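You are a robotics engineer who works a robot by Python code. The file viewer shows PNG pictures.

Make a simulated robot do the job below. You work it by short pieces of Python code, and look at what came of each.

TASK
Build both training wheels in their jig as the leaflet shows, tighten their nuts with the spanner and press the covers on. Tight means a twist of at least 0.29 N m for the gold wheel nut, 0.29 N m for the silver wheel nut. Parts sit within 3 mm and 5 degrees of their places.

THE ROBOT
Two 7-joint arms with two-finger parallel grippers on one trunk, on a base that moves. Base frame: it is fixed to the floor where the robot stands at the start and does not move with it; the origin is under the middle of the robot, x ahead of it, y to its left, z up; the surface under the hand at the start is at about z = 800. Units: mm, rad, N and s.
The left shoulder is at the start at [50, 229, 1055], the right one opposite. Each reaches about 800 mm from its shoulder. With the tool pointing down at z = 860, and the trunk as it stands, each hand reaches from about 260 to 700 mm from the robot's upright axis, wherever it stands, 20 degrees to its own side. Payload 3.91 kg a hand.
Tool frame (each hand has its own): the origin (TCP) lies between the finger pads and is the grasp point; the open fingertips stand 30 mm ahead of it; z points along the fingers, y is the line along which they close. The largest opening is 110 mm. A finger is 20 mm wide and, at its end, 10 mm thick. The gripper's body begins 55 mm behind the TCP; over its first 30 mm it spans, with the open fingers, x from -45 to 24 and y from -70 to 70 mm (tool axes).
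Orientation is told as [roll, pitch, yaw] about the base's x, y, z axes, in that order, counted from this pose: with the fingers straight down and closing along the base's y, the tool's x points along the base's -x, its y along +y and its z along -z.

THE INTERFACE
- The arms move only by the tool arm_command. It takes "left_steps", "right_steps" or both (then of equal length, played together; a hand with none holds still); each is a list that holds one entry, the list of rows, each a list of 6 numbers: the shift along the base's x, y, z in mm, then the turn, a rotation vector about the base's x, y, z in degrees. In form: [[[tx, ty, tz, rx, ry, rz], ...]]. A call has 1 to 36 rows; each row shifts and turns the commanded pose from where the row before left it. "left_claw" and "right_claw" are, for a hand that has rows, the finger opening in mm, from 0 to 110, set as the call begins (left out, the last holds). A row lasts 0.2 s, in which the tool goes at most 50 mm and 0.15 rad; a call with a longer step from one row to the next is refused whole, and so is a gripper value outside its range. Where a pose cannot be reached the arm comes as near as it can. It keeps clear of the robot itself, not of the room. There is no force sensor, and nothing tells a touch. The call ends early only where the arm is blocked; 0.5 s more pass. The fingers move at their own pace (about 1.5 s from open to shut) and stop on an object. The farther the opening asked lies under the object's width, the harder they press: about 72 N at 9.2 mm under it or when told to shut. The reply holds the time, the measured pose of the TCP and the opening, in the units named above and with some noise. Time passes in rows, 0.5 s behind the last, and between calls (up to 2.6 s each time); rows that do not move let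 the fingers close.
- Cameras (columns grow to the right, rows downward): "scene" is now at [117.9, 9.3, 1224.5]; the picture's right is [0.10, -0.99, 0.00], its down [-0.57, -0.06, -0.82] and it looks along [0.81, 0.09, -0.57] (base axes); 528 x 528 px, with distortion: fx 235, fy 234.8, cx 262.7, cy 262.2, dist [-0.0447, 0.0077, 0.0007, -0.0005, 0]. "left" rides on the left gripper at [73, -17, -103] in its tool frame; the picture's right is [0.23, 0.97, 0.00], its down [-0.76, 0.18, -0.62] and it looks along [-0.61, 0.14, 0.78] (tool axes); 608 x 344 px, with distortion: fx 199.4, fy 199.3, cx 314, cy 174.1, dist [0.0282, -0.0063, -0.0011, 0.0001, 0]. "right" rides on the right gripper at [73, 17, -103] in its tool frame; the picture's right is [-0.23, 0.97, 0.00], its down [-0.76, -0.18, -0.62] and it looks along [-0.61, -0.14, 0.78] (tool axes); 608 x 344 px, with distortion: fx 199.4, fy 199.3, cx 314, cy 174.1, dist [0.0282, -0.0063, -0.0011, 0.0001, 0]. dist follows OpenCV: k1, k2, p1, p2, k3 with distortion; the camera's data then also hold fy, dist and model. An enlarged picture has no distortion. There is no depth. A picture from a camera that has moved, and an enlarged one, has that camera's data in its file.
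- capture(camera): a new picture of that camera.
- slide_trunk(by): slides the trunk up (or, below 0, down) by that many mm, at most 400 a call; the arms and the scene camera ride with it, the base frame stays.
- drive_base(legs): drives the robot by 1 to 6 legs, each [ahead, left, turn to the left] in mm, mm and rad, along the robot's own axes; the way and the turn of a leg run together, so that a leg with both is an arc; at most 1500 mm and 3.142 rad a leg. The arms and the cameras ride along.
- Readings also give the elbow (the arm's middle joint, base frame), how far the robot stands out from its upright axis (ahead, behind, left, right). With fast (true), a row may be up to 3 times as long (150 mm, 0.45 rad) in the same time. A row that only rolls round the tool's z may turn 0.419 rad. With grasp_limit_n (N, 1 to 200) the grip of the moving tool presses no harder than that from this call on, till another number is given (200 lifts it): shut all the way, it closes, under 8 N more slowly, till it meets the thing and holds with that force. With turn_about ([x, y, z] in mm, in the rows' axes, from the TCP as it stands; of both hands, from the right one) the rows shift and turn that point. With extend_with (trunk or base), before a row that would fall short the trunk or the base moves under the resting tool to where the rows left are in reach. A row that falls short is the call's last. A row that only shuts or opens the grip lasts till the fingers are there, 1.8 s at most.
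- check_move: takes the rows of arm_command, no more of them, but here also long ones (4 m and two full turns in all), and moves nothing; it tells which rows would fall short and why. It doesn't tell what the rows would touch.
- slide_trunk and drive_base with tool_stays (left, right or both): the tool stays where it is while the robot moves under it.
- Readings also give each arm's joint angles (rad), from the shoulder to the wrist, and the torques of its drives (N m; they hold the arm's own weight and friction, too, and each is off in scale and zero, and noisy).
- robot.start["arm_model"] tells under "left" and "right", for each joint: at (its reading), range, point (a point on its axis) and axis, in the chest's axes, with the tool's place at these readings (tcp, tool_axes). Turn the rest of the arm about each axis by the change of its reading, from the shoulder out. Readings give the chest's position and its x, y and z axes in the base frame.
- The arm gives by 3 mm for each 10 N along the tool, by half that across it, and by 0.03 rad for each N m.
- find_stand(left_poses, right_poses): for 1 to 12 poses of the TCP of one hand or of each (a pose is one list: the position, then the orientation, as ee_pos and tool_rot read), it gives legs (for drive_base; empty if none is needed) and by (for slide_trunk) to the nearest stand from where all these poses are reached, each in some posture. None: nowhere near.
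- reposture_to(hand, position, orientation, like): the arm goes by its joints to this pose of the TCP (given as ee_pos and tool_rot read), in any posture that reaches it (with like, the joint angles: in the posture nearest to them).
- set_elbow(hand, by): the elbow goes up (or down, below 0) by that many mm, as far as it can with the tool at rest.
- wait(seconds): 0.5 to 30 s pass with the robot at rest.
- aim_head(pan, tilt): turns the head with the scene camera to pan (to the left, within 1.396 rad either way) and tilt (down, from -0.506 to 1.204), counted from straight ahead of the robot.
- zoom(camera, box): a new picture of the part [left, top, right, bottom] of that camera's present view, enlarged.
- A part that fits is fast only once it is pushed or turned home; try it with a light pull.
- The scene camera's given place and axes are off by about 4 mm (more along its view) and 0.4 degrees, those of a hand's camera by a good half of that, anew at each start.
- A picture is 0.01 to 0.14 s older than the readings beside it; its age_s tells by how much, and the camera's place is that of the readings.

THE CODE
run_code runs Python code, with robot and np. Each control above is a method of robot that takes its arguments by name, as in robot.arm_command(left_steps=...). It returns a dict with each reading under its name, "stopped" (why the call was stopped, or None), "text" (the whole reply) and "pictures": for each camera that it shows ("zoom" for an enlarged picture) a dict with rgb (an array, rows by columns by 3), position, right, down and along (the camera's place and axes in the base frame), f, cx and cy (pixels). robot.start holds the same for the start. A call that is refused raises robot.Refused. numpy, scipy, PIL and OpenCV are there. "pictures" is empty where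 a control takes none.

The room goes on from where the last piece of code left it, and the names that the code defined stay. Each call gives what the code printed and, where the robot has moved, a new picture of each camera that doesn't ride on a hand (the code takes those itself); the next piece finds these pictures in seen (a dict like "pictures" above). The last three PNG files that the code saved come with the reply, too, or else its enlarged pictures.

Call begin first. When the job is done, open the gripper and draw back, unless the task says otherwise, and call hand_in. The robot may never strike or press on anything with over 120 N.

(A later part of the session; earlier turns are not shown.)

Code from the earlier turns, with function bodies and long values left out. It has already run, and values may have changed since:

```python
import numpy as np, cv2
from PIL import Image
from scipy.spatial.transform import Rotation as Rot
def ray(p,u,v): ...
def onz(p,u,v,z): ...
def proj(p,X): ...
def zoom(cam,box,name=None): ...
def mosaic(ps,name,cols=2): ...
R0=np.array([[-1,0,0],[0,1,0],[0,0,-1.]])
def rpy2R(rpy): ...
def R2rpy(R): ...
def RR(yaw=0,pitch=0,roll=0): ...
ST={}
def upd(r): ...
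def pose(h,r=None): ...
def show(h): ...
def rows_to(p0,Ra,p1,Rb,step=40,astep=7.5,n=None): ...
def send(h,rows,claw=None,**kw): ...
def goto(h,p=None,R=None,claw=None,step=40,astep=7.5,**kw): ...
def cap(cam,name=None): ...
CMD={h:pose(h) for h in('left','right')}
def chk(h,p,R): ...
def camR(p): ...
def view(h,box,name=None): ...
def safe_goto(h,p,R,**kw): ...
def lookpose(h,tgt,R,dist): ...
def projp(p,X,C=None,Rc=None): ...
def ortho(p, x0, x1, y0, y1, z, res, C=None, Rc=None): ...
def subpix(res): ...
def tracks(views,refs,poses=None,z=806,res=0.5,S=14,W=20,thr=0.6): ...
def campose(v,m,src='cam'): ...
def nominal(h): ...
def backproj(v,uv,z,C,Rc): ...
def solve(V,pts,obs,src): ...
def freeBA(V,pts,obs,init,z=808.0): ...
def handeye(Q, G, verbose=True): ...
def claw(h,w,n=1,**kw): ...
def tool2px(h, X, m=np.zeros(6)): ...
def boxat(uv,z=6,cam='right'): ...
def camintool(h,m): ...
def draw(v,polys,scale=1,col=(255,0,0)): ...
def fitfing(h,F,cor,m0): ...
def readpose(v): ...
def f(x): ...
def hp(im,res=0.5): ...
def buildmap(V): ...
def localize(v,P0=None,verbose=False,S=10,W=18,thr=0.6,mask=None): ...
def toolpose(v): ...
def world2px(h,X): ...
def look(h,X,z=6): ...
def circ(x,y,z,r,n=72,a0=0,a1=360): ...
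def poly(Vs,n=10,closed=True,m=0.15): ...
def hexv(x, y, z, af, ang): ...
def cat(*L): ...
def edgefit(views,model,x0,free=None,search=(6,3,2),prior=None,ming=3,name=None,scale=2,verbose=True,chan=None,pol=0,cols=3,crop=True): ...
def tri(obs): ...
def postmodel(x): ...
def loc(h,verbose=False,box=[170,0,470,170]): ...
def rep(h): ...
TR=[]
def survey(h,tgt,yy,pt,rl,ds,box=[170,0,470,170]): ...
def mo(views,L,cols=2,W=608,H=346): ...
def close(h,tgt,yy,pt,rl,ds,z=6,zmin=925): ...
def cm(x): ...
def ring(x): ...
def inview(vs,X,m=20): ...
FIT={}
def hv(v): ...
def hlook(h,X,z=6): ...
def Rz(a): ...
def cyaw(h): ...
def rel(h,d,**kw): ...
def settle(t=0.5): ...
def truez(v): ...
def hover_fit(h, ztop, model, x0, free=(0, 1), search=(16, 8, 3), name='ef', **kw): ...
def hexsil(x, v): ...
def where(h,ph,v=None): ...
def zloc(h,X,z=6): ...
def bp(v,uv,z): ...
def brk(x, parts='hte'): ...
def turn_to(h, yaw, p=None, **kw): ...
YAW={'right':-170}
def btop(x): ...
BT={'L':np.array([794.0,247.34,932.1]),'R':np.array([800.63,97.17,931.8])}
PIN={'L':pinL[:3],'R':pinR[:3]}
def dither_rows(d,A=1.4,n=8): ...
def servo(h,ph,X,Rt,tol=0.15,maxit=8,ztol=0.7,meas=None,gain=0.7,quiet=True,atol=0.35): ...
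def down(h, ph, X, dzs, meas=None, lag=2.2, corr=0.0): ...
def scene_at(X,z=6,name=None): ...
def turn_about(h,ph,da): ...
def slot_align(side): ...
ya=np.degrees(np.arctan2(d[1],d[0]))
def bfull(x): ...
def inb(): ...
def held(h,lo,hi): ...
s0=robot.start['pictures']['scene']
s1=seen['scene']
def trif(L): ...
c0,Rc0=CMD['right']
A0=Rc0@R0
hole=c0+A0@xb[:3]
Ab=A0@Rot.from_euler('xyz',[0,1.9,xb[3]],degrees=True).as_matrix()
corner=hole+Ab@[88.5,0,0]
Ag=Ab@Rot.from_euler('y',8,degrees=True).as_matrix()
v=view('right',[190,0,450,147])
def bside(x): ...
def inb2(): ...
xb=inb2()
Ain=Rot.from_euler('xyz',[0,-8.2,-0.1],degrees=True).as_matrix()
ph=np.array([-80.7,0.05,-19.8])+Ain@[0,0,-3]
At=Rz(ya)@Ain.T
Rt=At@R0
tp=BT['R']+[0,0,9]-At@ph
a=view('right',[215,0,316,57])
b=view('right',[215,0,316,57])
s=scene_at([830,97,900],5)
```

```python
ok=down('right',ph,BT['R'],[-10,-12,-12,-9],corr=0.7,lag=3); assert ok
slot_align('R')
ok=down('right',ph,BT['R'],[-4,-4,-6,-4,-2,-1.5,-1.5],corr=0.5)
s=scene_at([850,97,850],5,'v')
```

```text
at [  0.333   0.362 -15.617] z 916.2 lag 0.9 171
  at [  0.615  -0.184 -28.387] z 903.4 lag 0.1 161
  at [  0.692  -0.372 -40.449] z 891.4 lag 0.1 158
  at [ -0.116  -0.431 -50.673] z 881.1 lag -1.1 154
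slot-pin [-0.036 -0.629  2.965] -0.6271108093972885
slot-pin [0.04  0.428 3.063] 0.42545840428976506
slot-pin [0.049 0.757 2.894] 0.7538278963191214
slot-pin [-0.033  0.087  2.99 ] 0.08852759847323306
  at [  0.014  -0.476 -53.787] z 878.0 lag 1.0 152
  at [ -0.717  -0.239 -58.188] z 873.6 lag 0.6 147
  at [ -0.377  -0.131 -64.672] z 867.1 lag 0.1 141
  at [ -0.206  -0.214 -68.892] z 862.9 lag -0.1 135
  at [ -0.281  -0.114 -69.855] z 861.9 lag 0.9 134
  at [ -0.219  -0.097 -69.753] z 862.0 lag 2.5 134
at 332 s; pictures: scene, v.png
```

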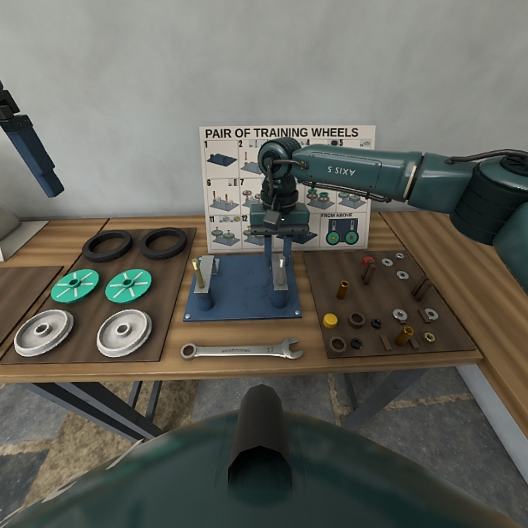

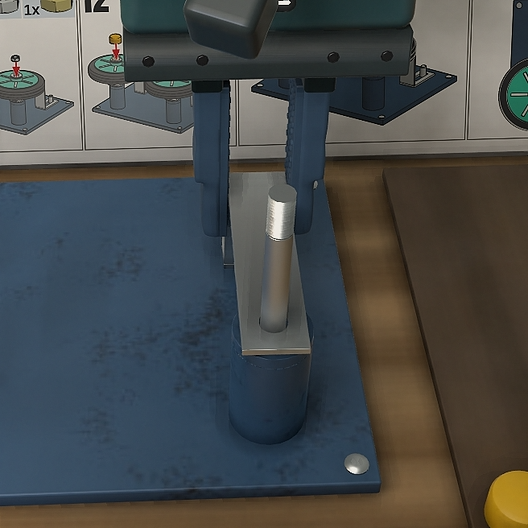

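```python
rel('right',[0,0,2]); claw('right',45); rel('right',At@[0,0,50],step=15); rel('right',[0,0,60],step=30)
goto('right',[850,110,995],RR(0)); settle()
chk1=zloc('right',PIN['R']); EF=[]
def tipmeas(side,h='right',yaw=0):
    goto(h,[*BT[side][:2],985],RR(yaw),step=30); goto(h,[*BT[side][:2],975]); settle()
    v=zloc(h,BT[side]); x=edgefit([v],cm,[*BT[side],4.92],free=[0,1,2],search=(8,4,2),prior={2:(932,0.3)},name='ef'); return x[:3]
for s_ in 'RL': BT[s_]=tipmeas(s_)
rel('right',[0,0,15])
g=[705.8,-36.6,812.3]
goto('right',[g[0],g[1],990],RR(0),step=35,claw=36); YAW['right']=0
goto('right',[g[0],g[1],856],step=25); settle()
v=look('right',g); mosaic([chk1,v],'v',2)
```

```text
fit [801.037  97.342 931.95    4.92 ] n 32 med px 0.34 inl 0.94
fit [794.271 247.431 931.972   4.92 ] n 49 med px 0.33 inl 0.96
at 347 s; pictures: scene, ef.png, v.png
```

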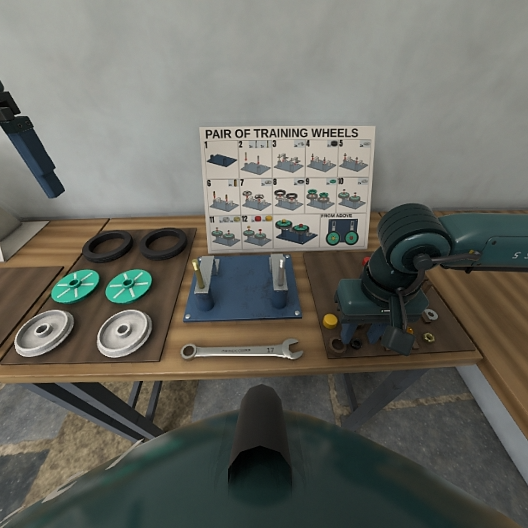

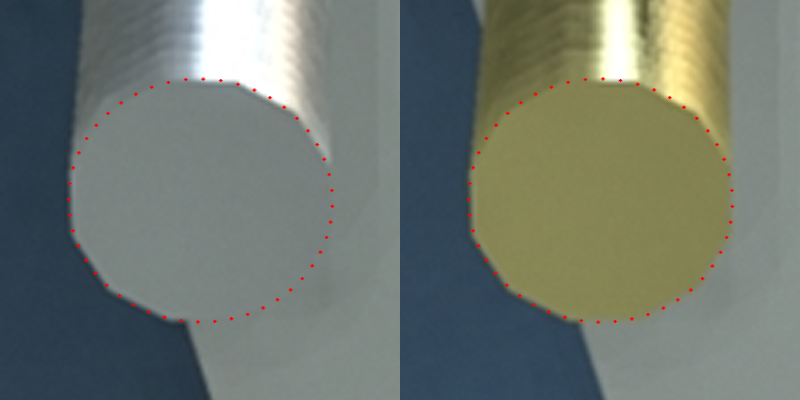

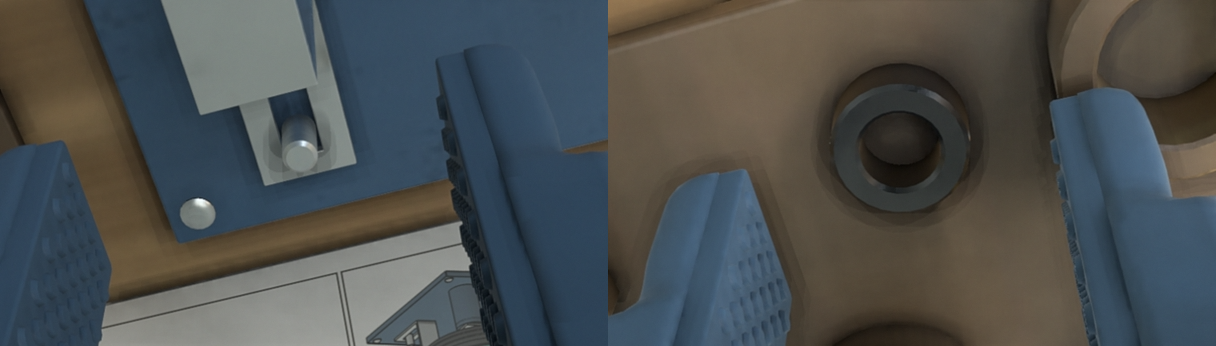

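```python
im,_=ortho(TR[0],670,810,-260,30,811,0.25,*TR[0]['P']); im=im.copy()
for xx in range(680,810,20): cv2.line(im,(0,int((810-xx)/0.25)),(im.shape[1],int((810-xx)/0.25)),(255,255,0),1); cv2.putText(im,str(xx),(2,int((810-xx)/0.25)-2),0,0.4,(255,255,255))
for yy in range(-240,30,20): cv2.line(im,(int((30-yy)/0.25),0),(int((30-yy)/0.25),im.shape[0]),(255,255,0),1); cv2.putText(im,str(yy),(int((30-yy)/0.25)+2,12),0,0.4,(255,255,255))
Image.fromarray(im).save('v.png')
```

```text
at 347 s; pictures: v.png
```

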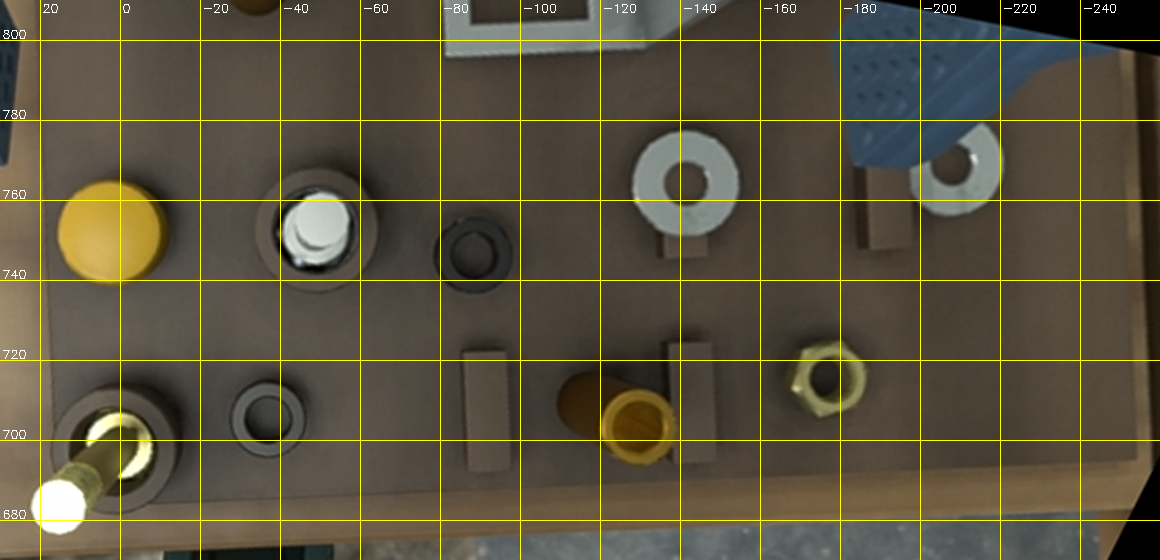

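```python
def rectp(c,lx,ly,a=2.5):
    g=np.array([[x,y] for x in np.linspace(-lx/2,lx/2,int(lx)+1) for y in np.linspace(-ly/2,ly/2,int(ly)+1)])
    return g@Rz(a)[:2,:2].T+c
def circp(c,r): return np.vstack([circ(c[0],c[1],0,r,60)[0][:,:2],[c]])
OBS={'cup1':(circp([698.7,0.3],16),818),'cup2':(circp([752.5,-48.7],16),818),'ycap':(circp([752.3,2.7],13.5),819),
'sp1':(circp([705.8,-36.6],9.5),812.5),'sp2':(circp([746.6,-87.9],9.5),812.5),'bush1':(circp([709.3,-118.2],8),848),'bush2':(circp([816,-33.6],8),848),
'A':(rectp([707.3,-91.5],30,10),811),'B':(rectp([709.5,-142.5],30,10),811),'C':(rectp([760.5,-140.5],30,10),811),'D':(rectp([762.7,-192],30,10),811),
'w1':(circp([764.4,-140.1],13),813),'w2':(circp([769.6,-210.2],13),807),'w3':(circp([880,-197.3],13),807),'w4':(circp([924,-177.6],13),807),
'gnut':(circp([715.6,-176.4],10),813),'snut':(circp([943.3,-216.5],10),813),'rcap':(circp([918.8,-127],13.5),819),
'st1':(rectp([817,-197.5],26,10),860),'st2':(rectp([860.5,-99],27,14),860)}
def clearance(xy,yaw,w,tipz,skip=()):
    best=(99,None)
    for n,(P,top) in OBS.items():
        if n in skip or top<tipz-1: continue
        q=(P-np.array(xy[:2]))@Rz(yaw)[:2,:2]; th=11 if top<tipz+14 else 17
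        dx=np.maximum(np.abs(q[:,0])-10,0); ay=np.abs(q[:,1]); dy=np.maximum(ay-(w/2+th),0)
        d=np.hypot(dx,dy).min()
        if d<best[0]: best=(round(float(d),1),n)
    return best
for n,w,tz in[('sp1',30,806),('sp2',30,806),('w1',36,806),('w2',36,804.5),('w3',36,804.5),('w4',36,804.5),('bush1',28,825),('bush2',28,825),('gnut',30,806),('snut',30,806),('ycap',38,808),('rcap',38,808)]:
    c=OBS[n][0][-1]
    print(n,[(y,clearance(c,y,w,tz,(n,)+(('C',) if n=='w1' else ()))[0]) for y in range(15,-166,-15)])
```

```text
sp1 [(15, 0.0), (0, 0.0), (-15, 0.0), (-30, 0.0), (-45, 5.1), (-60, 9.3), (-75, 5.1), (-90, 4.8), (-105, 6.3), (-120, 2.4), (-135, 0.0), (-150, 0.0), (-165, 0.0)]
sp2 [(15, 0.0), (0, 0.0), (-15, 0.0), (-30, 0.0), (-45, 0.0), (-60, 0.0), (-75, 0.0), (-90, 0.0), (-105, 0.0), (-120, 0.5), (-135, 5.9), (-150, 0.1), (-165, 0.0)]
w1 [(15, 16.3), (0, 15.0), (-15, 16.1), (-30, 16.9), (-45, 13.8), (-60, 9.6), (-75, 9.5), (-90, 10.7), (-105, 9.3), (-120, 10.3), (-135, 15.5), (-150, 15.6), (-165, 16.3)]
w2 [(15, 0.0), (0, 0.0), (-15, 0.0), (-30, 0.0), (-45, 0.0), (-60, 0.0), (-75, 0.3), (-90, 0.0), (-105, 0.0), (-120, 0.0), (-135, 0.0), (-150, 0.0), (-165, 0.0)]
w3 [(15, 24.6), (0, 21.0), (-15, 14.4), (-30, 7.9), (-45, 4.6), (-60, 6.0), (-75, 5.6), (-90, 4.9), (-105, 9.1), (-120, 15.3), (-135, 22.1), (-150, 25.0), (-165, 24.6)]
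w4 [(15, 1.7), (0, 2.1), (-15, 1.4), (-30, 7.3), (-45, 4.6), (-60, 6.0), (-75, 5.6), (-90, 4.9), (-105, 9.1), (-120, 5.8), (-135, 2.8), (-150, 2.2), (-165, 1.7)]
bush1 [(15, 90.3), (0, 95.2), (-15, 97.8), (-30, 95.7), (-45, 96.4), (-60, 96.2), (-75, 95.8), (-90, 90.8), (-105, 88.2), (-120, 88.6), (-135, 88.8), (-150, 88.1), (-165, 90.3)]
bush2 [(15, 34.2), (0, 34.8), (-15, 39.3), (-30, 46.3), (-45, 53.4), (-60, 56.4), (-75, 54.9), (-90, 48.9), (-105, 41.4), (-120, 35.9), (-135, 33.9), (-150, 35.4), (-165, 34.2)]
gnut [(15, 1.6), (0, 2.7), (-15, 1.3), (-30, 1.8), (-45, 4.7), (-60, 11.0), (-75, 9.3), (-90, 6.0), (-105, 7.7), (-120, 6.7), (-135, 3.2), (-150, 1.5), (-165, 1.6)]
snut [(15, 3.6), (0, 2.9), (-15, 6.8), (-30, 13.2), (-45, 18.2), (-60, 20.3), (-75, 19.6), (-90, 15.9), (-105, 9.8), (-120, 4.3), (-135, 2.6), (-150, 4.3), (-165, 3.6)]
ycap [(15, 3.9), (0, 5.4), (-15, 3.9), (-30, 5.4), (-45, 11.2), (-60, 7.0), (-75, 6.5), (-90, 7.6), (-105, 6.1), (-120, 8.3), (-135, 11.0), (-150, 5.3), (-165, 3.9)]
rcap [(15, 7.2), (0, 7.6), (-15, 6.3), (-30, 9.8), (-45, 16.5), (-60, 23.4), (-75, 22.4), (-90, 14.4), (-105, 12.6), (-120, 13.3), (-135, 11.1), (-150, 6.7), (-165, 7.2)]
at 347 s; pictures: none, as the robot has not moved
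```

```python
def azim(x,v):
    C=v['P'][0]; return np.degrees(np.arctan2(x[1]-C[1],x[0]-C[0]))
def tube(x,v,parts='fnI',span=80):
    # x,y,ztop,ro,ri,height ; silhouettes of an upright tube
    a=AZ; L=[]
    if 'f' in parts: L.append(circ(x[0],x[1],x[2]-CH,x[3],30,a-span,a+span))
    if 'n' in parts: L.append(circ(x[0],x[1],x[2]-x[5]+CH,x[3],30,a+180-span,a+180+span))
    if 'I' in parts: L.append(circ(x[0],x[1],x[2]-CH,x[4],20,a+180-55,a+180+55))
    if 'i' in parts: L.append(circ(x[0],x[1],x[2]-x[5]+CH,x[4],20,a-45,a+45))
    return cat(*L)
AZ=-13; CH=0.5
rel('right',[0,0,15]); turn_to('right',-60,claw=30); goto('right',[g[0],g[1],852],step=10); settle()
EF=[]
v,x=hover_fit('right',0,lambda x,v:tube(x,v,'fnIi',88),[*g,9.5,5.4,8],free=(0,1,3,4,5),search=(14,8,4,2))
print(toolpose(v)[0],CMD['right'][0])
```

```text
fit [  0.983  -2.256 -40.991   9.4     5.705   7.894] n 99 med px 0.3 inl 0.83
[707.969 -35.493 853.291] [705.8 -36.6 852. ]
at 351 s; pictures: scene, ef.png
```

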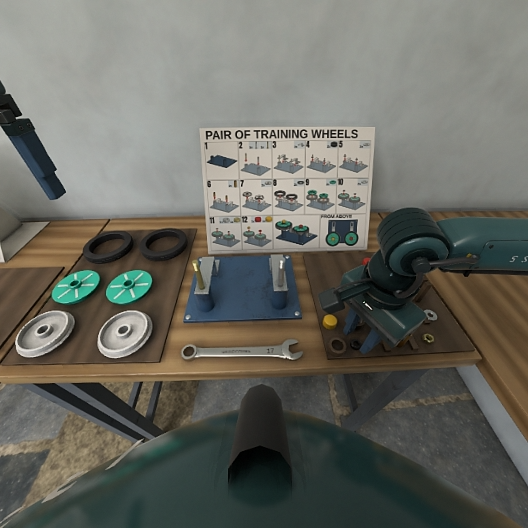

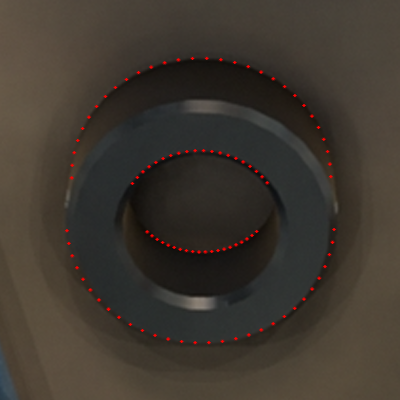

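```python
def hfit(h,model,x0,free,search=(8,4,2),z=6,name='ef',**kw):
    v=hlook(h,x0[:3],z); x=edgefit([hv(v)],model,x0,free=list(free),search=search,name=name,**kw); return v,x
spm=lambda x,v:tube(x,v,'fnIi',70)
rel('right',Rz(-60)@[x[0],x[1],0]+[0,0,-14],step=8)
v,x=hfit('right',spm,[0,0,-27,9.45,5.6,8],(0,1),search=(12,6,3,2)); show('right')
rel('right',Rz(-60)@[x[0]*.7,x[1]*.7,0]+[0,0,-6],step=3); settle(); show('right'); print(CMD['right'][0],ST['right_joint torques'])
v,x=hfit('right',lambda x,v:tube(x,v,'fnIi',88),[0,0,-22,9.45,5.6,8],(0,1,2),search=(12,6,3,2))
```

```text
fit [  0.658   0.099 -27.      9.45    5.6     8.   ] n 100 med px 0.57 inl 0.7
right [706.3 -37.4 839.6] [ -0.115   0.    -60.161] w 30.1 q [ 1.64  0.9  -1.75  2.32 -1.62  1.45 -0.67] t 351.4
right [706.3 -36.9 835.6] [  0.      0.    -60.161] w 30.1 q [ 1.63  0.9  -1.75  2.31 -1.63  1.44 -0.67] t 352.7
[704.628 -38.943 832.   ] [10.01, 0.71, 4.27, 0.16, -0.11, 0.3, -0.06]
fit [  0.052  -0.916 -23.225   9.45    5.6     8.   ] n 98 med px 0.61 inl 0.73
at 353 s; pictures: scene, ef.png
```

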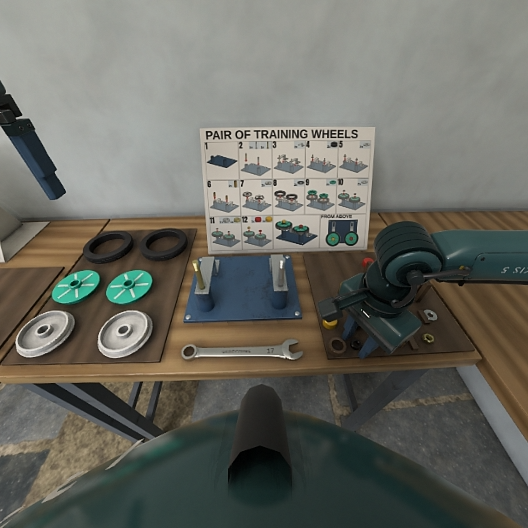

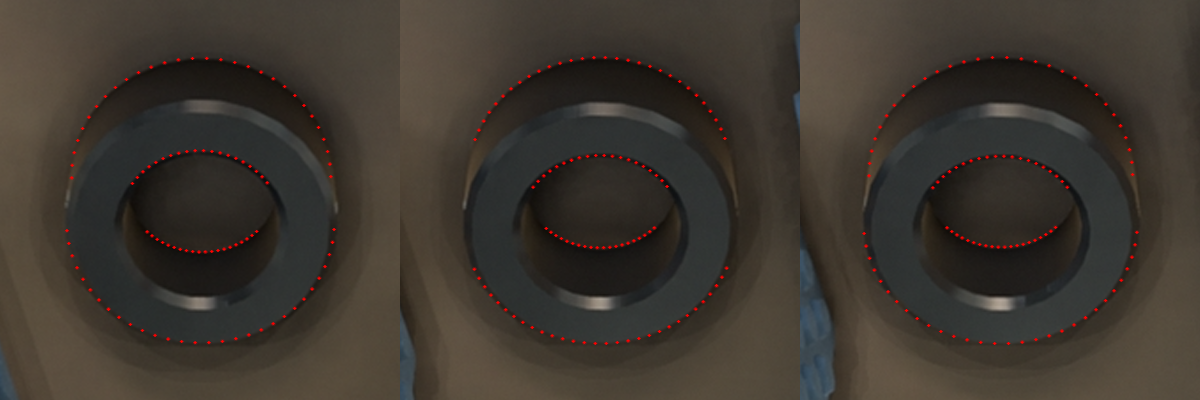

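```python
rel('right',[0,0,1.2]); claw('right',0,grasp_limit_n=25); settle(); show('right')
rel('right',[0,0,20],step=6); held('right',17,20); del OBS['sp1']
goto('right',[706,-37,990],step=30); held('right',17,20)
turn_to('right',0,[*BT['L'][:2],990]); held('right',17,20)
goto('right',[*BT['L'][:2],975],step=10); settle()
EF=[]
v,x=hfit('right',lambda x,v:tube(x,v,'fnIi',48),[0,-0.2,-22.3,9.4,5.6,8],(0,1,4),search=(10,6,3,2))
Image.fromarray(v['rgb']).save('v.png')
```

```text
right [706.5 -35.7 836.2] [  0.     -0.115 -60.161] w 17.7 q [ 1.63  0.9  -1.75  2.32 -1.63  1.44 -0.67] t 355.2
fit [ -0.413  -0.09  -22.3     9.4     5.562   8.   ] n 100 med px 0.25 inl 0.85
at 362 s; pictures: scene, ef.png, v.png
```

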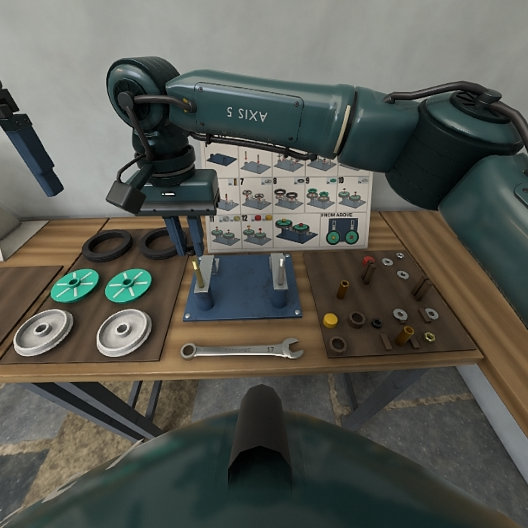

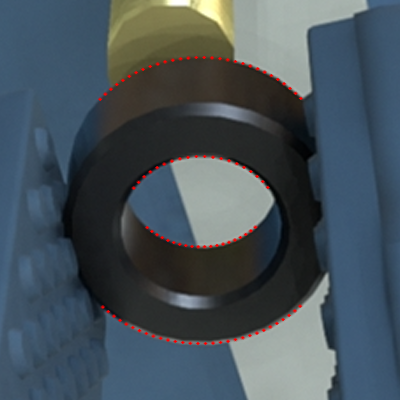

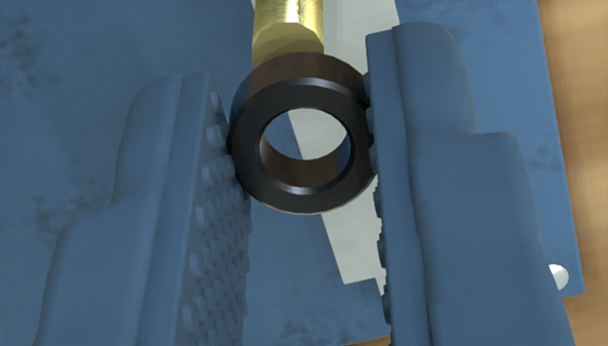

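```python
def start_on(h,ph,X,Rt,meas=None,tol=0.22,tries=4,steps=(-3,-2.5,-2.5),gap=1.6):
    X=np.array(X,float)
    servo(h,ph,X+[0,0,5],Rt,tol=0.6,ztol=1.5,meas=meas)
    for t in range(tries):
        servo(h,ph,X+[0,0,gap],Rt,tol=tol,ztol=0.8,maxit=10,meas=meas)
        if down(h,ph,X,steps,meas=meas,lag=2.3): return True
        print('  blocked; retry'); rel(h,[0,0,5])
    return False
ph=np.array([x[0],x[1],-30.3])
ok=start_on('right',ph,BT['L'],RR(0))
v=hlook('right',[0,0,-22]); Image.fromarray(v['rgb']).save('v.png')
```

```text
it 2 err [-0.165  0.075 -0.562] ang [ 0.05  0.18 -0.02] 217
  it 2 err [ 0.004 -0.033 -0.142] ang [ 0.05  0.21 -0.05] 219
  at [-0.044  0.073 -1.057] z 930.9 lag 0.4 213
  at [-0.102 -0.073 -3.7  ] z 928.3 lag 0.2 209
  at [-0.12  -0.113 -6.55 ] z 925.4 lag -0.1 217
at 366 s; pictures: scene, v.png
```

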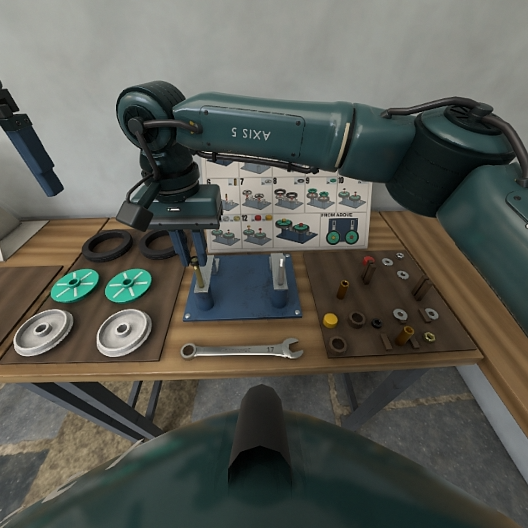

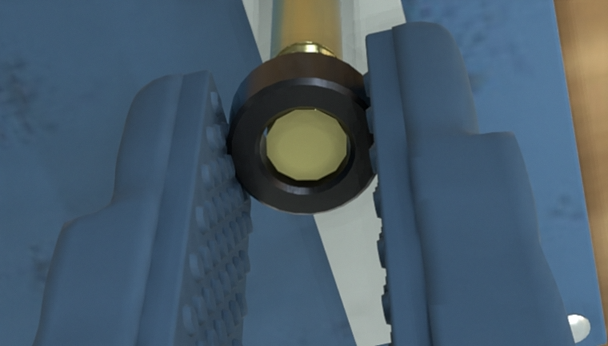

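```python
def slide_to(h,ph,X,zseat,meas=None,step=13,press=1.0):
    cur,R,v=(meas or where)(h,ph); d=cur[2]-zseat-3; n=max(1,int(np.ceil(d/step)))
    ok=down(h,ph,X,[-d/n]*n,corr=0.7,lag=3.2,meas=meas)
    if not ok: return False
    cur,R,v=(meas or where)(h,ph)
    down(h,ph,X,[zseat-cur[2]-press],corr=0.5,meas=meas)
    return True
def leave(h,w,ztop=990):
    claw(h,w); rel(h,[0,0,20],step=10); goto(h,[*CMD[h][0][:2],ztop],step=25)
ok=slide_to('right',ph,BT['L'],865); assert ok
leave('right',30); settle(); chk1=look('right',[*BT['L'][:2],885])
def approach(h,g,yaw,w,model,x0,zhover=12,search=(16,8,4,2)):
    turn_to(h,yaw,[g[0],g[1],990],claw=w)
    goto(h,[g[0],g[1],g[2]+30+zhover+15],step=30); goto(h,[g[0],g[1],g[2]+30+zhover],step=10); settle()
    v,x=hover_fit(h,0,model,[*g,*x0],free=(0,1),search=search)
    assert np.linalg.norm(x[:2])<5
    return x
def touch_pick(h,x,yaw,height,model,force=25,over=1.5):
    d=x[2]-height+30
    rel(h,Rz(yaw)@[x[0],x[1],0]+[0,0,d+5],step=8)
    x2=np.array(x); x2[:3]=[0,0,-35+height]
    v,x=hfit(h,model,x2,(0,1),search=(12,6,3,2)); z1=pose(h)[0][2]; assert np.linalg.norm(x[:2])<3
    rel(h,Rz(yaw)@[x[0]*.7,x[1]*.7,0]+[0,0,-5-over],step=3); settle(); print('  down by',z1-pose(h)[0][2],'z',pose(h)[0][2])
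    x2[2]=-30.3+height; v,x=hfit(h,model,x2,(0,1),search=(12,6,3,2))
    rel(h,[0,0,over-0.5]); claw(h,0,grasp_limit_n=force); settle(); show(h)
    return x
EF=[chk1['rgb']]
g=[746.6,-87.9,812.6]
x=approach('right',g,-135,29,spm,[9.3,5.6,8])
x=touch_pick('right',x,-135,8,spm)
rel('right',[0,0,20],step=6); held('right',17,20); del OBS['sp2']
```

```text
at [  0.119  -0.027 -18.237] z 913.7 lag -0.2 199
  at [  0.08    0.021 -30.022] z 902.0 lag -0.5 185
  at [  0.295   0.15  -40.875] z 891.1 lag 0.1 159
  at [  0.334  -0.064 -53.309] z 878.7 lag -0.8 144
  at [  0.589   0.174 -62.565] z 869.4 lag 1.4 142
  at [ -0.448   0.088 -66.535] z 865.4 lag 1.4 119
fit [  1.963   1.185 -45.009   9.3     5.6     8.   ] n 74 med px 0.71 inl 0.74
fit [  0.015  -0.759 -27.      9.3     5.6     8.   ] n 87 med px 0.81 inl 0.57
  down by 4.300000000000068 z 834.9
fit [ -0.91   -0.501 -22.3     9.3     5.6     8.   ] n 75 med px 0.48 inl 0.72
right [747.2 -87.3 835.6] [   0.       0.057 -135.103] w 18.1 q [ 1.77  1.01 -1.9   2.19 -1.58  1.38  0.38] t 384.0
at 385 s; pictures: scene, ef.png
```

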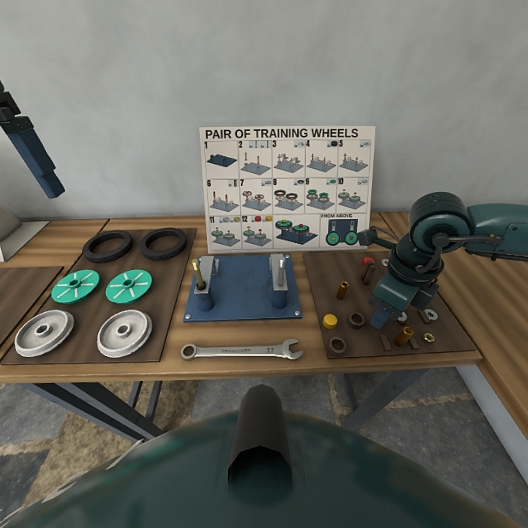

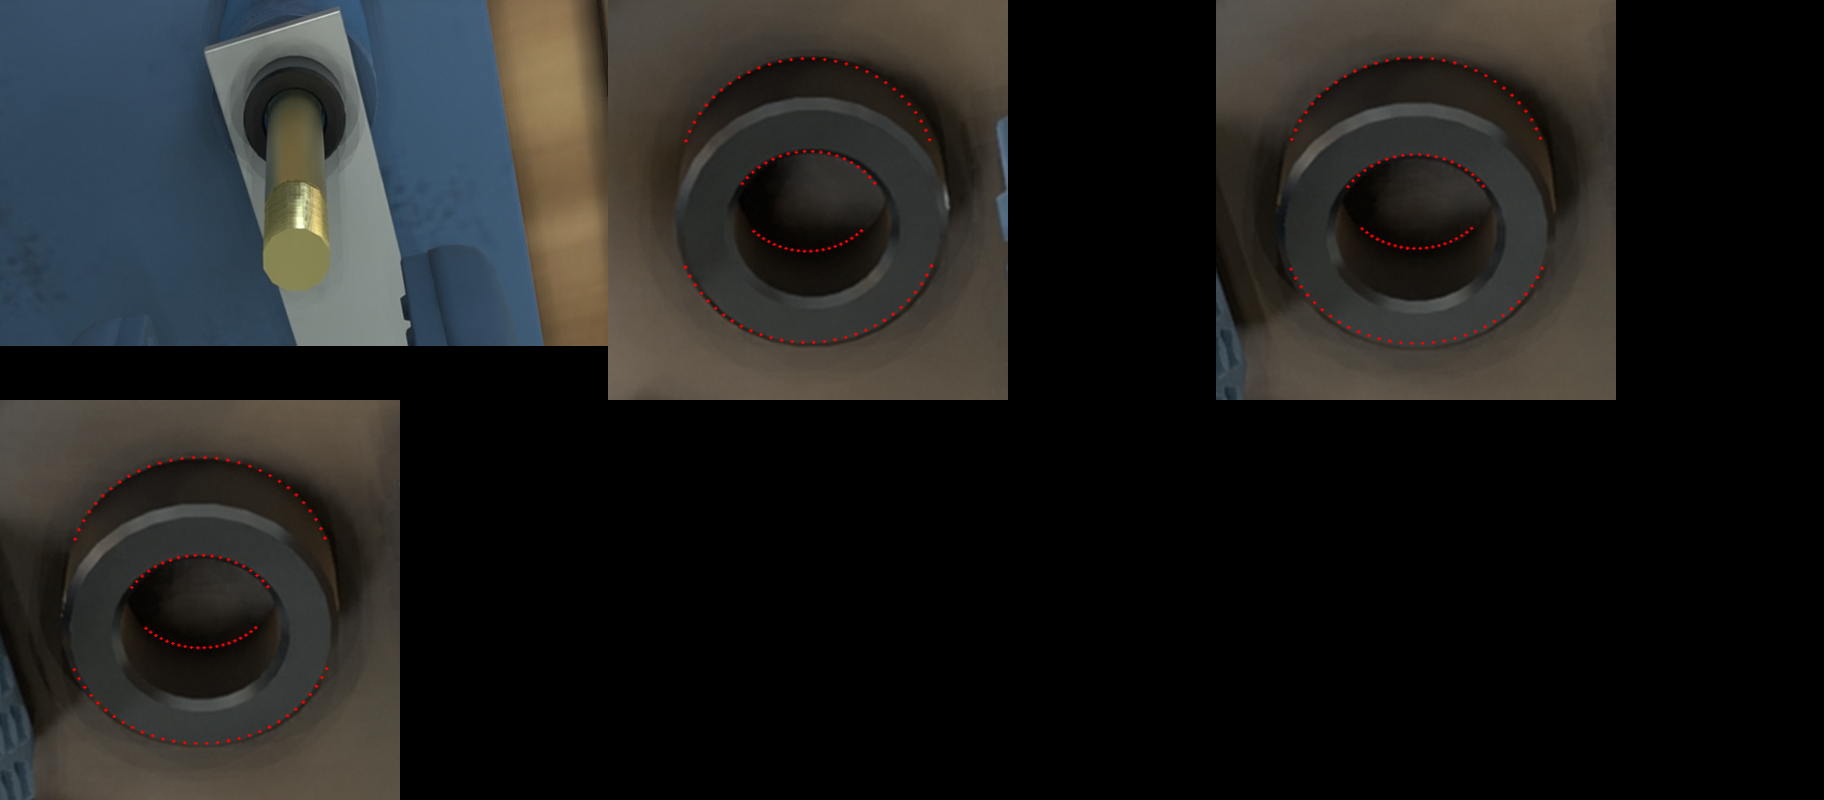

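```python
def carry(h,side,lo,hi,yaw=0,z=975):
    goto(h,[*CMD[h][0][:2],990],step=30); held(h,lo,hi)
    turn_to(h,yaw,[*BT[side][:2],990]); held(h,lo,hi)
    goto(h,[*BT[side][:2],z],RR(yaw),step=10); settle(); held(h,lo,hi)
carry('right','R',17,20); EF=[]
v,x=hfit('right',lambda x,v:tube(x,v,'fnIi',48),[-0.9,-0.2,-22.3,9.4,5.6,8],(0,1,4),search=(10,6,3,2))
ph=np.array([x[0],x[1],-30.3])
ok=start_on('right',ph,BT['R'],RR(0)); assert ok
v=hlook('right',[0,0,-22]); EF.append(v['rgb'])
v,x2=hfit('right',lambda x,v:tube(x,v,'fn',48),x,(0,1),search=(10,6,3,2)); assert np.linalg.norm(x2[:2]-x[:2])<0.8
ok=slide_to('right',ph,BT['R'],865); assert ok
leave('right',30); settle(); EF.append(look('right',[*BT['R'][:2],885])['rgb']); mosaic(EF,'ef',2)
```

```text
fit [ -0.596  -0.08  -22.3     9.4     5.556   8.   ] n 100 med px 0.26 inl 0.83
  it 3 err [ 0.237 -0.284  0.25 ] ang [0.15 0.04 0.24] 277
  it 8 err [ 0.005  0.168 -0.545] ang [0.16 0.01 0.28] 277
  at [-0.503  0.4   -0.654] z 931.3 lag 0.3 277
  at [-0.544  0.345 -3.934] z 928.0 lag -0.4 270
  at [-0.56   0.42  -6.145] z 925.8 lag -0.2 269
fit [ -0.614  -0.094 -22.3     9.4     5.556   8.   ] n 60 med px 0.28 inl 0.85
  at [  0.453   0.283 -17.876] z 914.1 lag -0.1 261
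  at [  0.168   0.508 -28.363] z 903.6 lag 0.9 245
  at [  0.097  -0.39  -41.656] z 890.3 lag -0.8 218
  at [  0.265  -0.046 -51.266] z 880.7 lag 1.1 202
  at [ -0.289   0.161 -64.201] z 867.7 lag -0.3 174
  at [ -0.101   0.111 -66.479] z 865.5 lag 1.5 174
at 405 s; pictures: scene, ef.png
```

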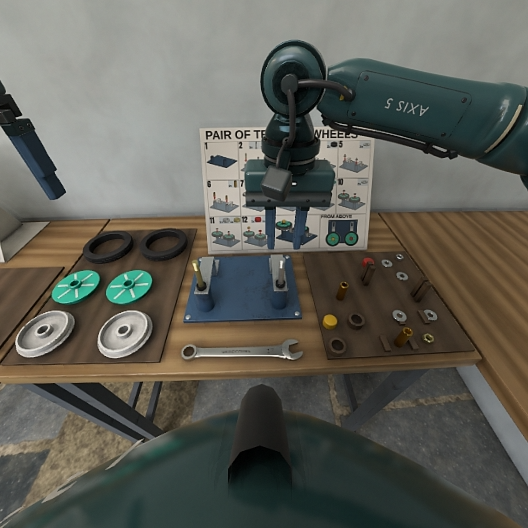

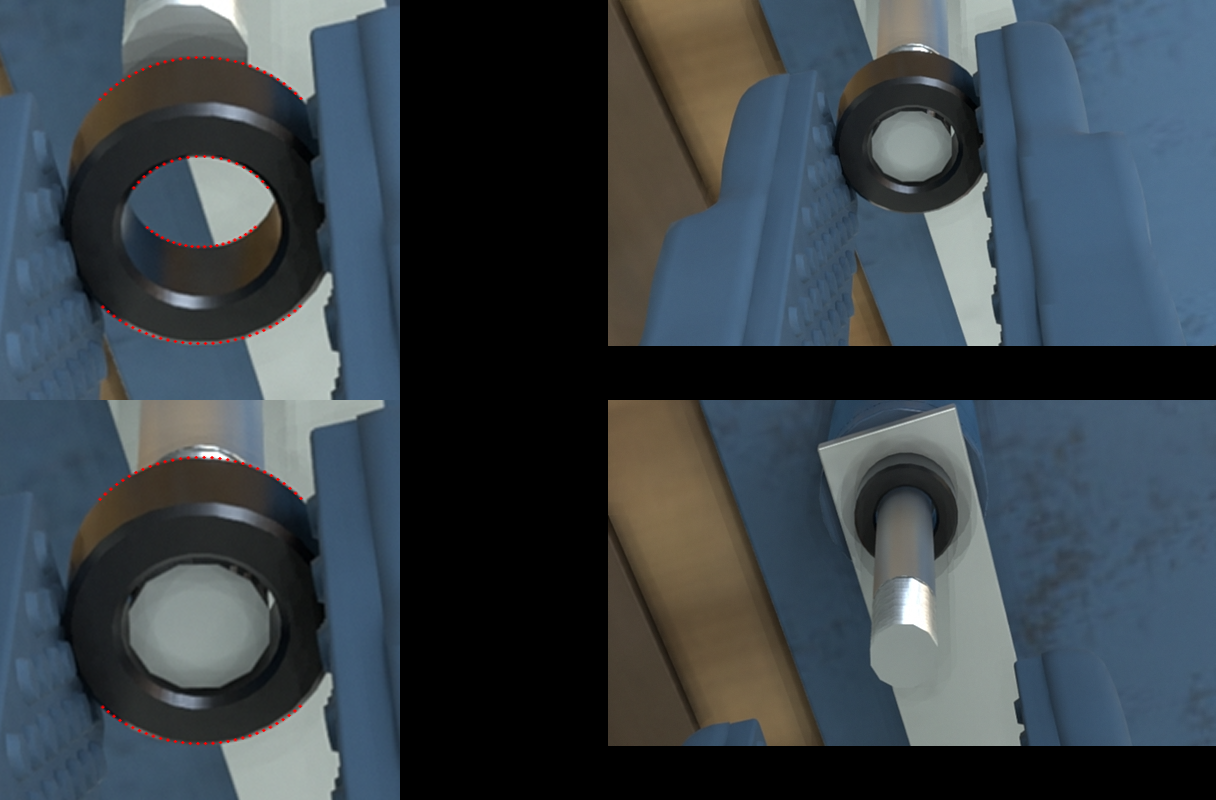

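```python
EF=[]
WV=[]
for a_ in [([900,-190,805],-10,10,0,270),([900,-190,805],-150,0,0,270),([770,-180,805],-150,0,0,270),([770,-180,805],-20,15,0,270)]:
    if a_[1]==-150 and YAW['right']!=-150: turn_to('right',-150,[850,-170,980])
    v=close('right',*a_,z=4); YAW['right']=a_[1]
    if v: WV.append(v)
for n,vs in[('w3',WV[:2]),('w4',WV[:2]),('w2',WV[2:]),('w1',WV[2:])]:
    c=OBS[n][0][-1]; FIT[n]=edgefit(vs,ring,[*c,813 if n=='w1' else 807,13,5.5],search=(8,4,2),name='ef',cols=4)
```

```text
fit [ 879.643 -198.023  807.767   12.746    5.516] n 168 med px 0.43 inl 0.65
fit [ 923.844 -177.159  807.818   12.715    5.705] n 147 med px 0.22 inl 0.73
fit [ 769.243 -210.285  806.314   12.799    5.56 ] n 94 med px 0.32 inl 0.85
fit [ 763.779 -140.082  813.615   12.823    5.716] n 164 med px 0.27 inl 0.99
at 420 s; pictures: scene, ef.png
```

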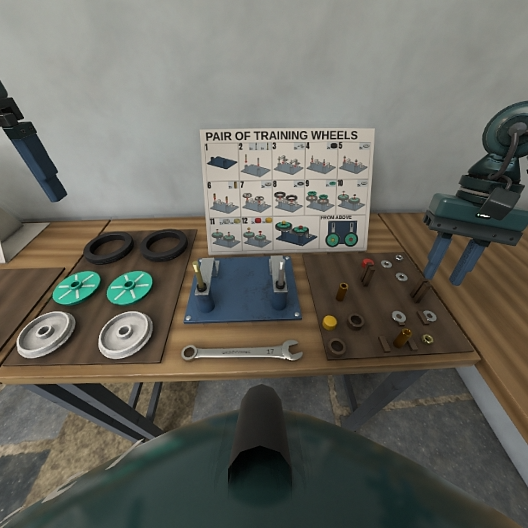

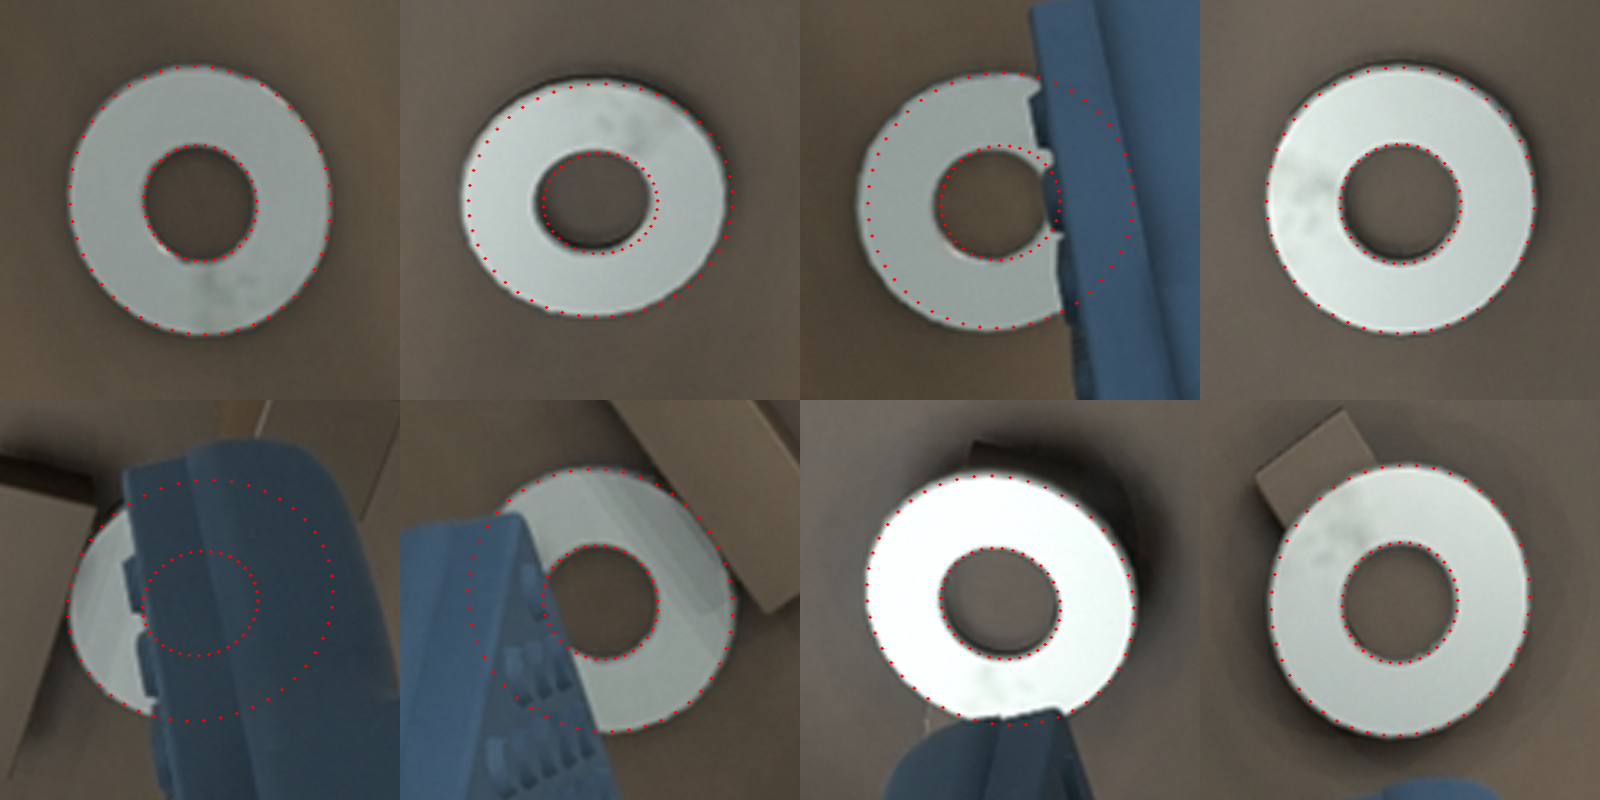

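```python
goto('right',[800,-170,990],RR(-20)); YAW['right']=-20
EF=[]
g=[879.8,-197.6,807]
wm=lambda x:ring(x)
x=approach('right',g,0,38,wm,[12.8,5.6])
x=touch_pick('right',x,0,2,wm,force=20,over=2)
rel('right',[0,0,8],step=4); settle(); show('right')
def wheld(x):
    A=Rot.from_euler('xyz',[x[6],x[5],0],degrees=True).as_matrix()
    P,T=cat(circ(0,0,0,x[3],30,-13-50,-13+50),circ(0,0,0,x[3],30,167-50,167+50),circ(0,0,0,x[4],40))
    return P@A.T+np.array(x[:3]),T@A.T
v,x=hfit('right',wheld,[x[0],-0.1,-28.3,12.8,5.6,0,0],(0,1,5),search=(8,4,2))
Image.fromarray(v['rgb']).save('v.png')
```

```text
fit [ -0.596  -2.888 -44.813  12.8     5.6  ] n 84 med px 1.04 inl 0.5
fit [ -1.122  -0.137 -33.     12.8     5.6  ] n 84 med px 0.83 inl 0.6
  down by 3.5 z 835.5
fit [ -1.22    0.467 -28.3    12.8     5.6  ] n 83 med px 0.73 inl 0.64
right [ 879.6 -197.3  836.4] [ 0.    -0.229 -0.172] w 23.5 q [ 1.53  0.99 -1.61  1.58 -1.59  1.5  -2.55] t 429.4
right [ 879.  -197.8  841.9] [-0.057 -0.229 -0.229] w 23.5 q [ 1.54  1.   -1.6   1.59 -1.59  1.51 -2.55] t 430.8
fit [ -2.507   0.022 -28.3    12.8     5.6    -1.04    0.   ] n 95 med px 0.48 inl 0.72
at 431 s; pictures: scene, ef.png, v.png
```

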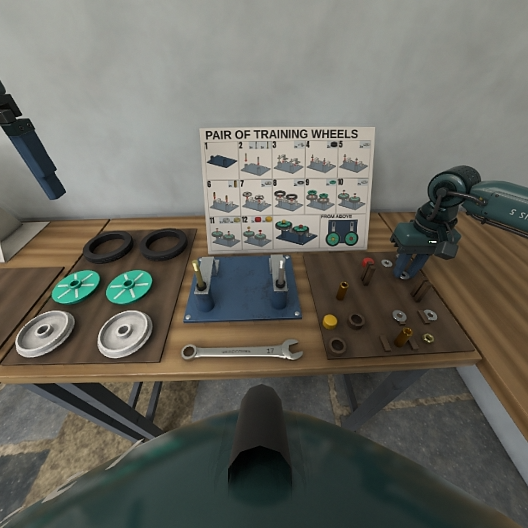

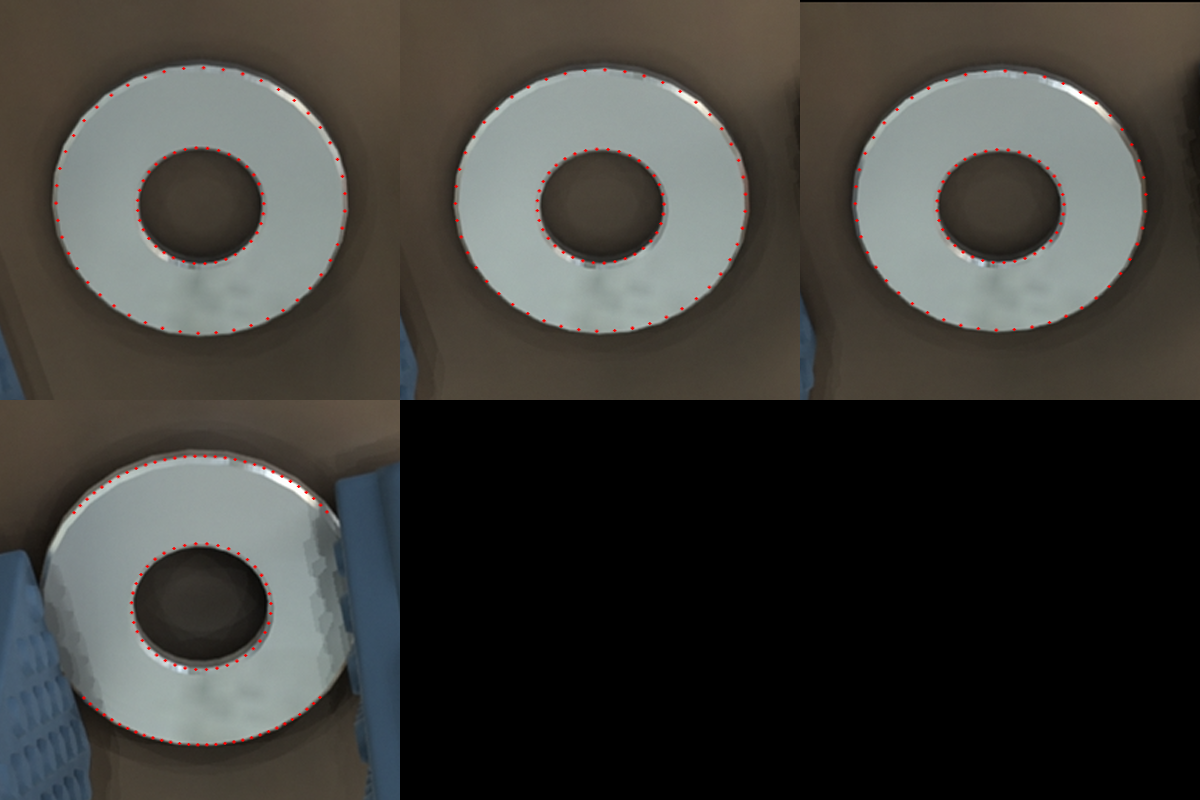

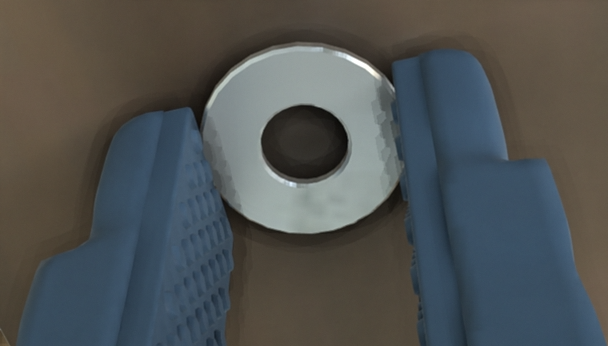

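```python
def wtube(x,span=50):
    # x,y,ztop,ro,ri,h,pitch
    A=Rot.from_euler('y',x[6],degrees=True).as_matrix(); a=AZ; c=0.4
    P,T=cat(circ(0,0,-c,x[3],30,a-span,a+span),circ(0,0,-x[5]+c,x[3],30,a+180-span,a+180+span),circ(0,0,-c,x[4],20,a+180-65,a+180+65),circ(0,0,-x[5]+c,x[4],20,a-65,a+65))
    return P@A.T+np.array(x[:3]),T@A.T
rel('right',[0,0,20],step=5); settle(); show('right'); EF=[]
v,x=hfit('right',lambda x:wtube(x),[-2.5,0,-28.3,13,5.45,2,0],(0,1,2,4,6),search=(6,3,2))
v,x=hfit('right',lambda x:wtube(x),[-2.5,0,-28.3,13,5.45,2,0],(0,1,3,4,5),search=(6,3,2))
s=scene_at(CMD['right'][0]+[0,0,-25],6,'v')
```

```text
right [ 878.8 -197.8  861. ] [-0.057 -0.229 -0.229] w 23.5 q [ 1.57  1.   -1.58  1.59 -1.57  1.56 -2.55] t 433.0
fit [  0.004  -0.66  -32.674  13.      5.562   2.     -2.832] n 100 med px 0.44 inl 0.74
fit [ -1.89   -0.165 -28.3    12.564   5.606   2.892   0.   ] n 100 med px 0.43 inl 0.79
at 433 s; pictures: scene, ef.png, v.png
```

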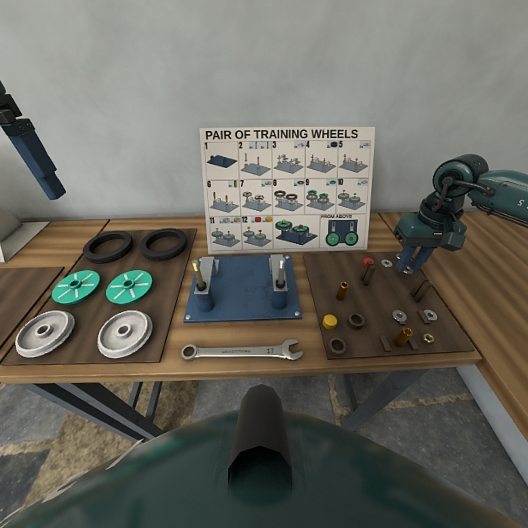

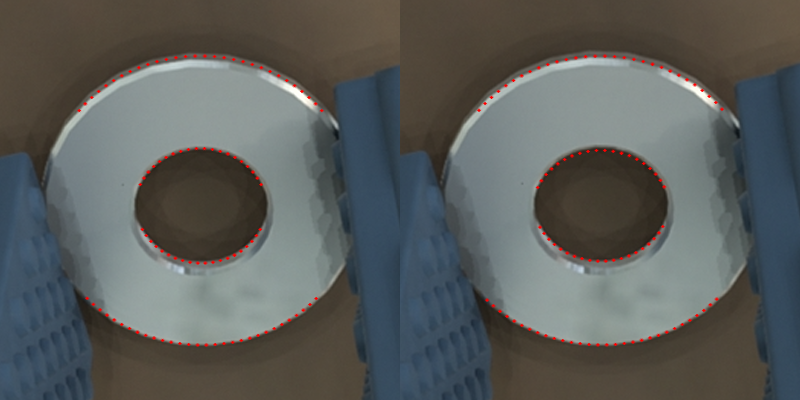

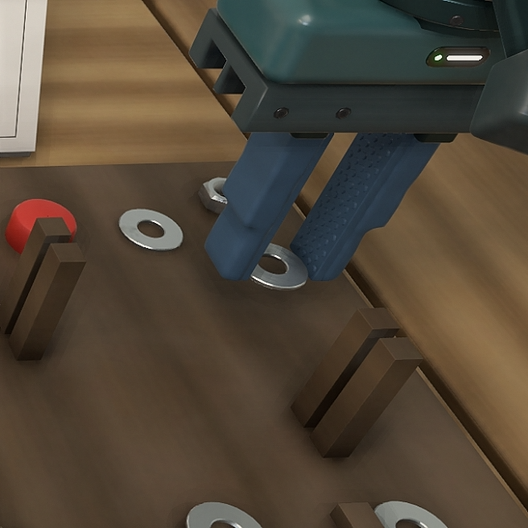

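```python
del OBS['w3']
def wtop(x,span=50):
    a=AZ; c=0.4
    P,T=cat(circ(0,0,-c,x[3],40,a-span,a+span),circ(0,0,-c,x[4],40,a+180-80,a+180+80))
    return P+np.array(x[:3]),T
def carry_w(side,x):
    goto('right',[*CMD['right'][0][:2],990],step=20); held('right',22,27)
    turn_to('right',0,[800,170,990]); held('right',22,27); settle()
    v,x=hfit('right',lambda x:wtop(x),[x[0],-0.1,-28.3,13,5.45],(0,1,4),search=(8,4,2))
    return v,x
EF=[]
v,x=carry_w('L',[-2.4]); Image.fromarray(v['rgb']).save('v.png')
```

```text
fit [ -2.209  -0.091 -28.3    13.      5.465] n 80 med px 0.1 inl 0.94
at 438 s; pictures: scene, ef.png, v.png
```

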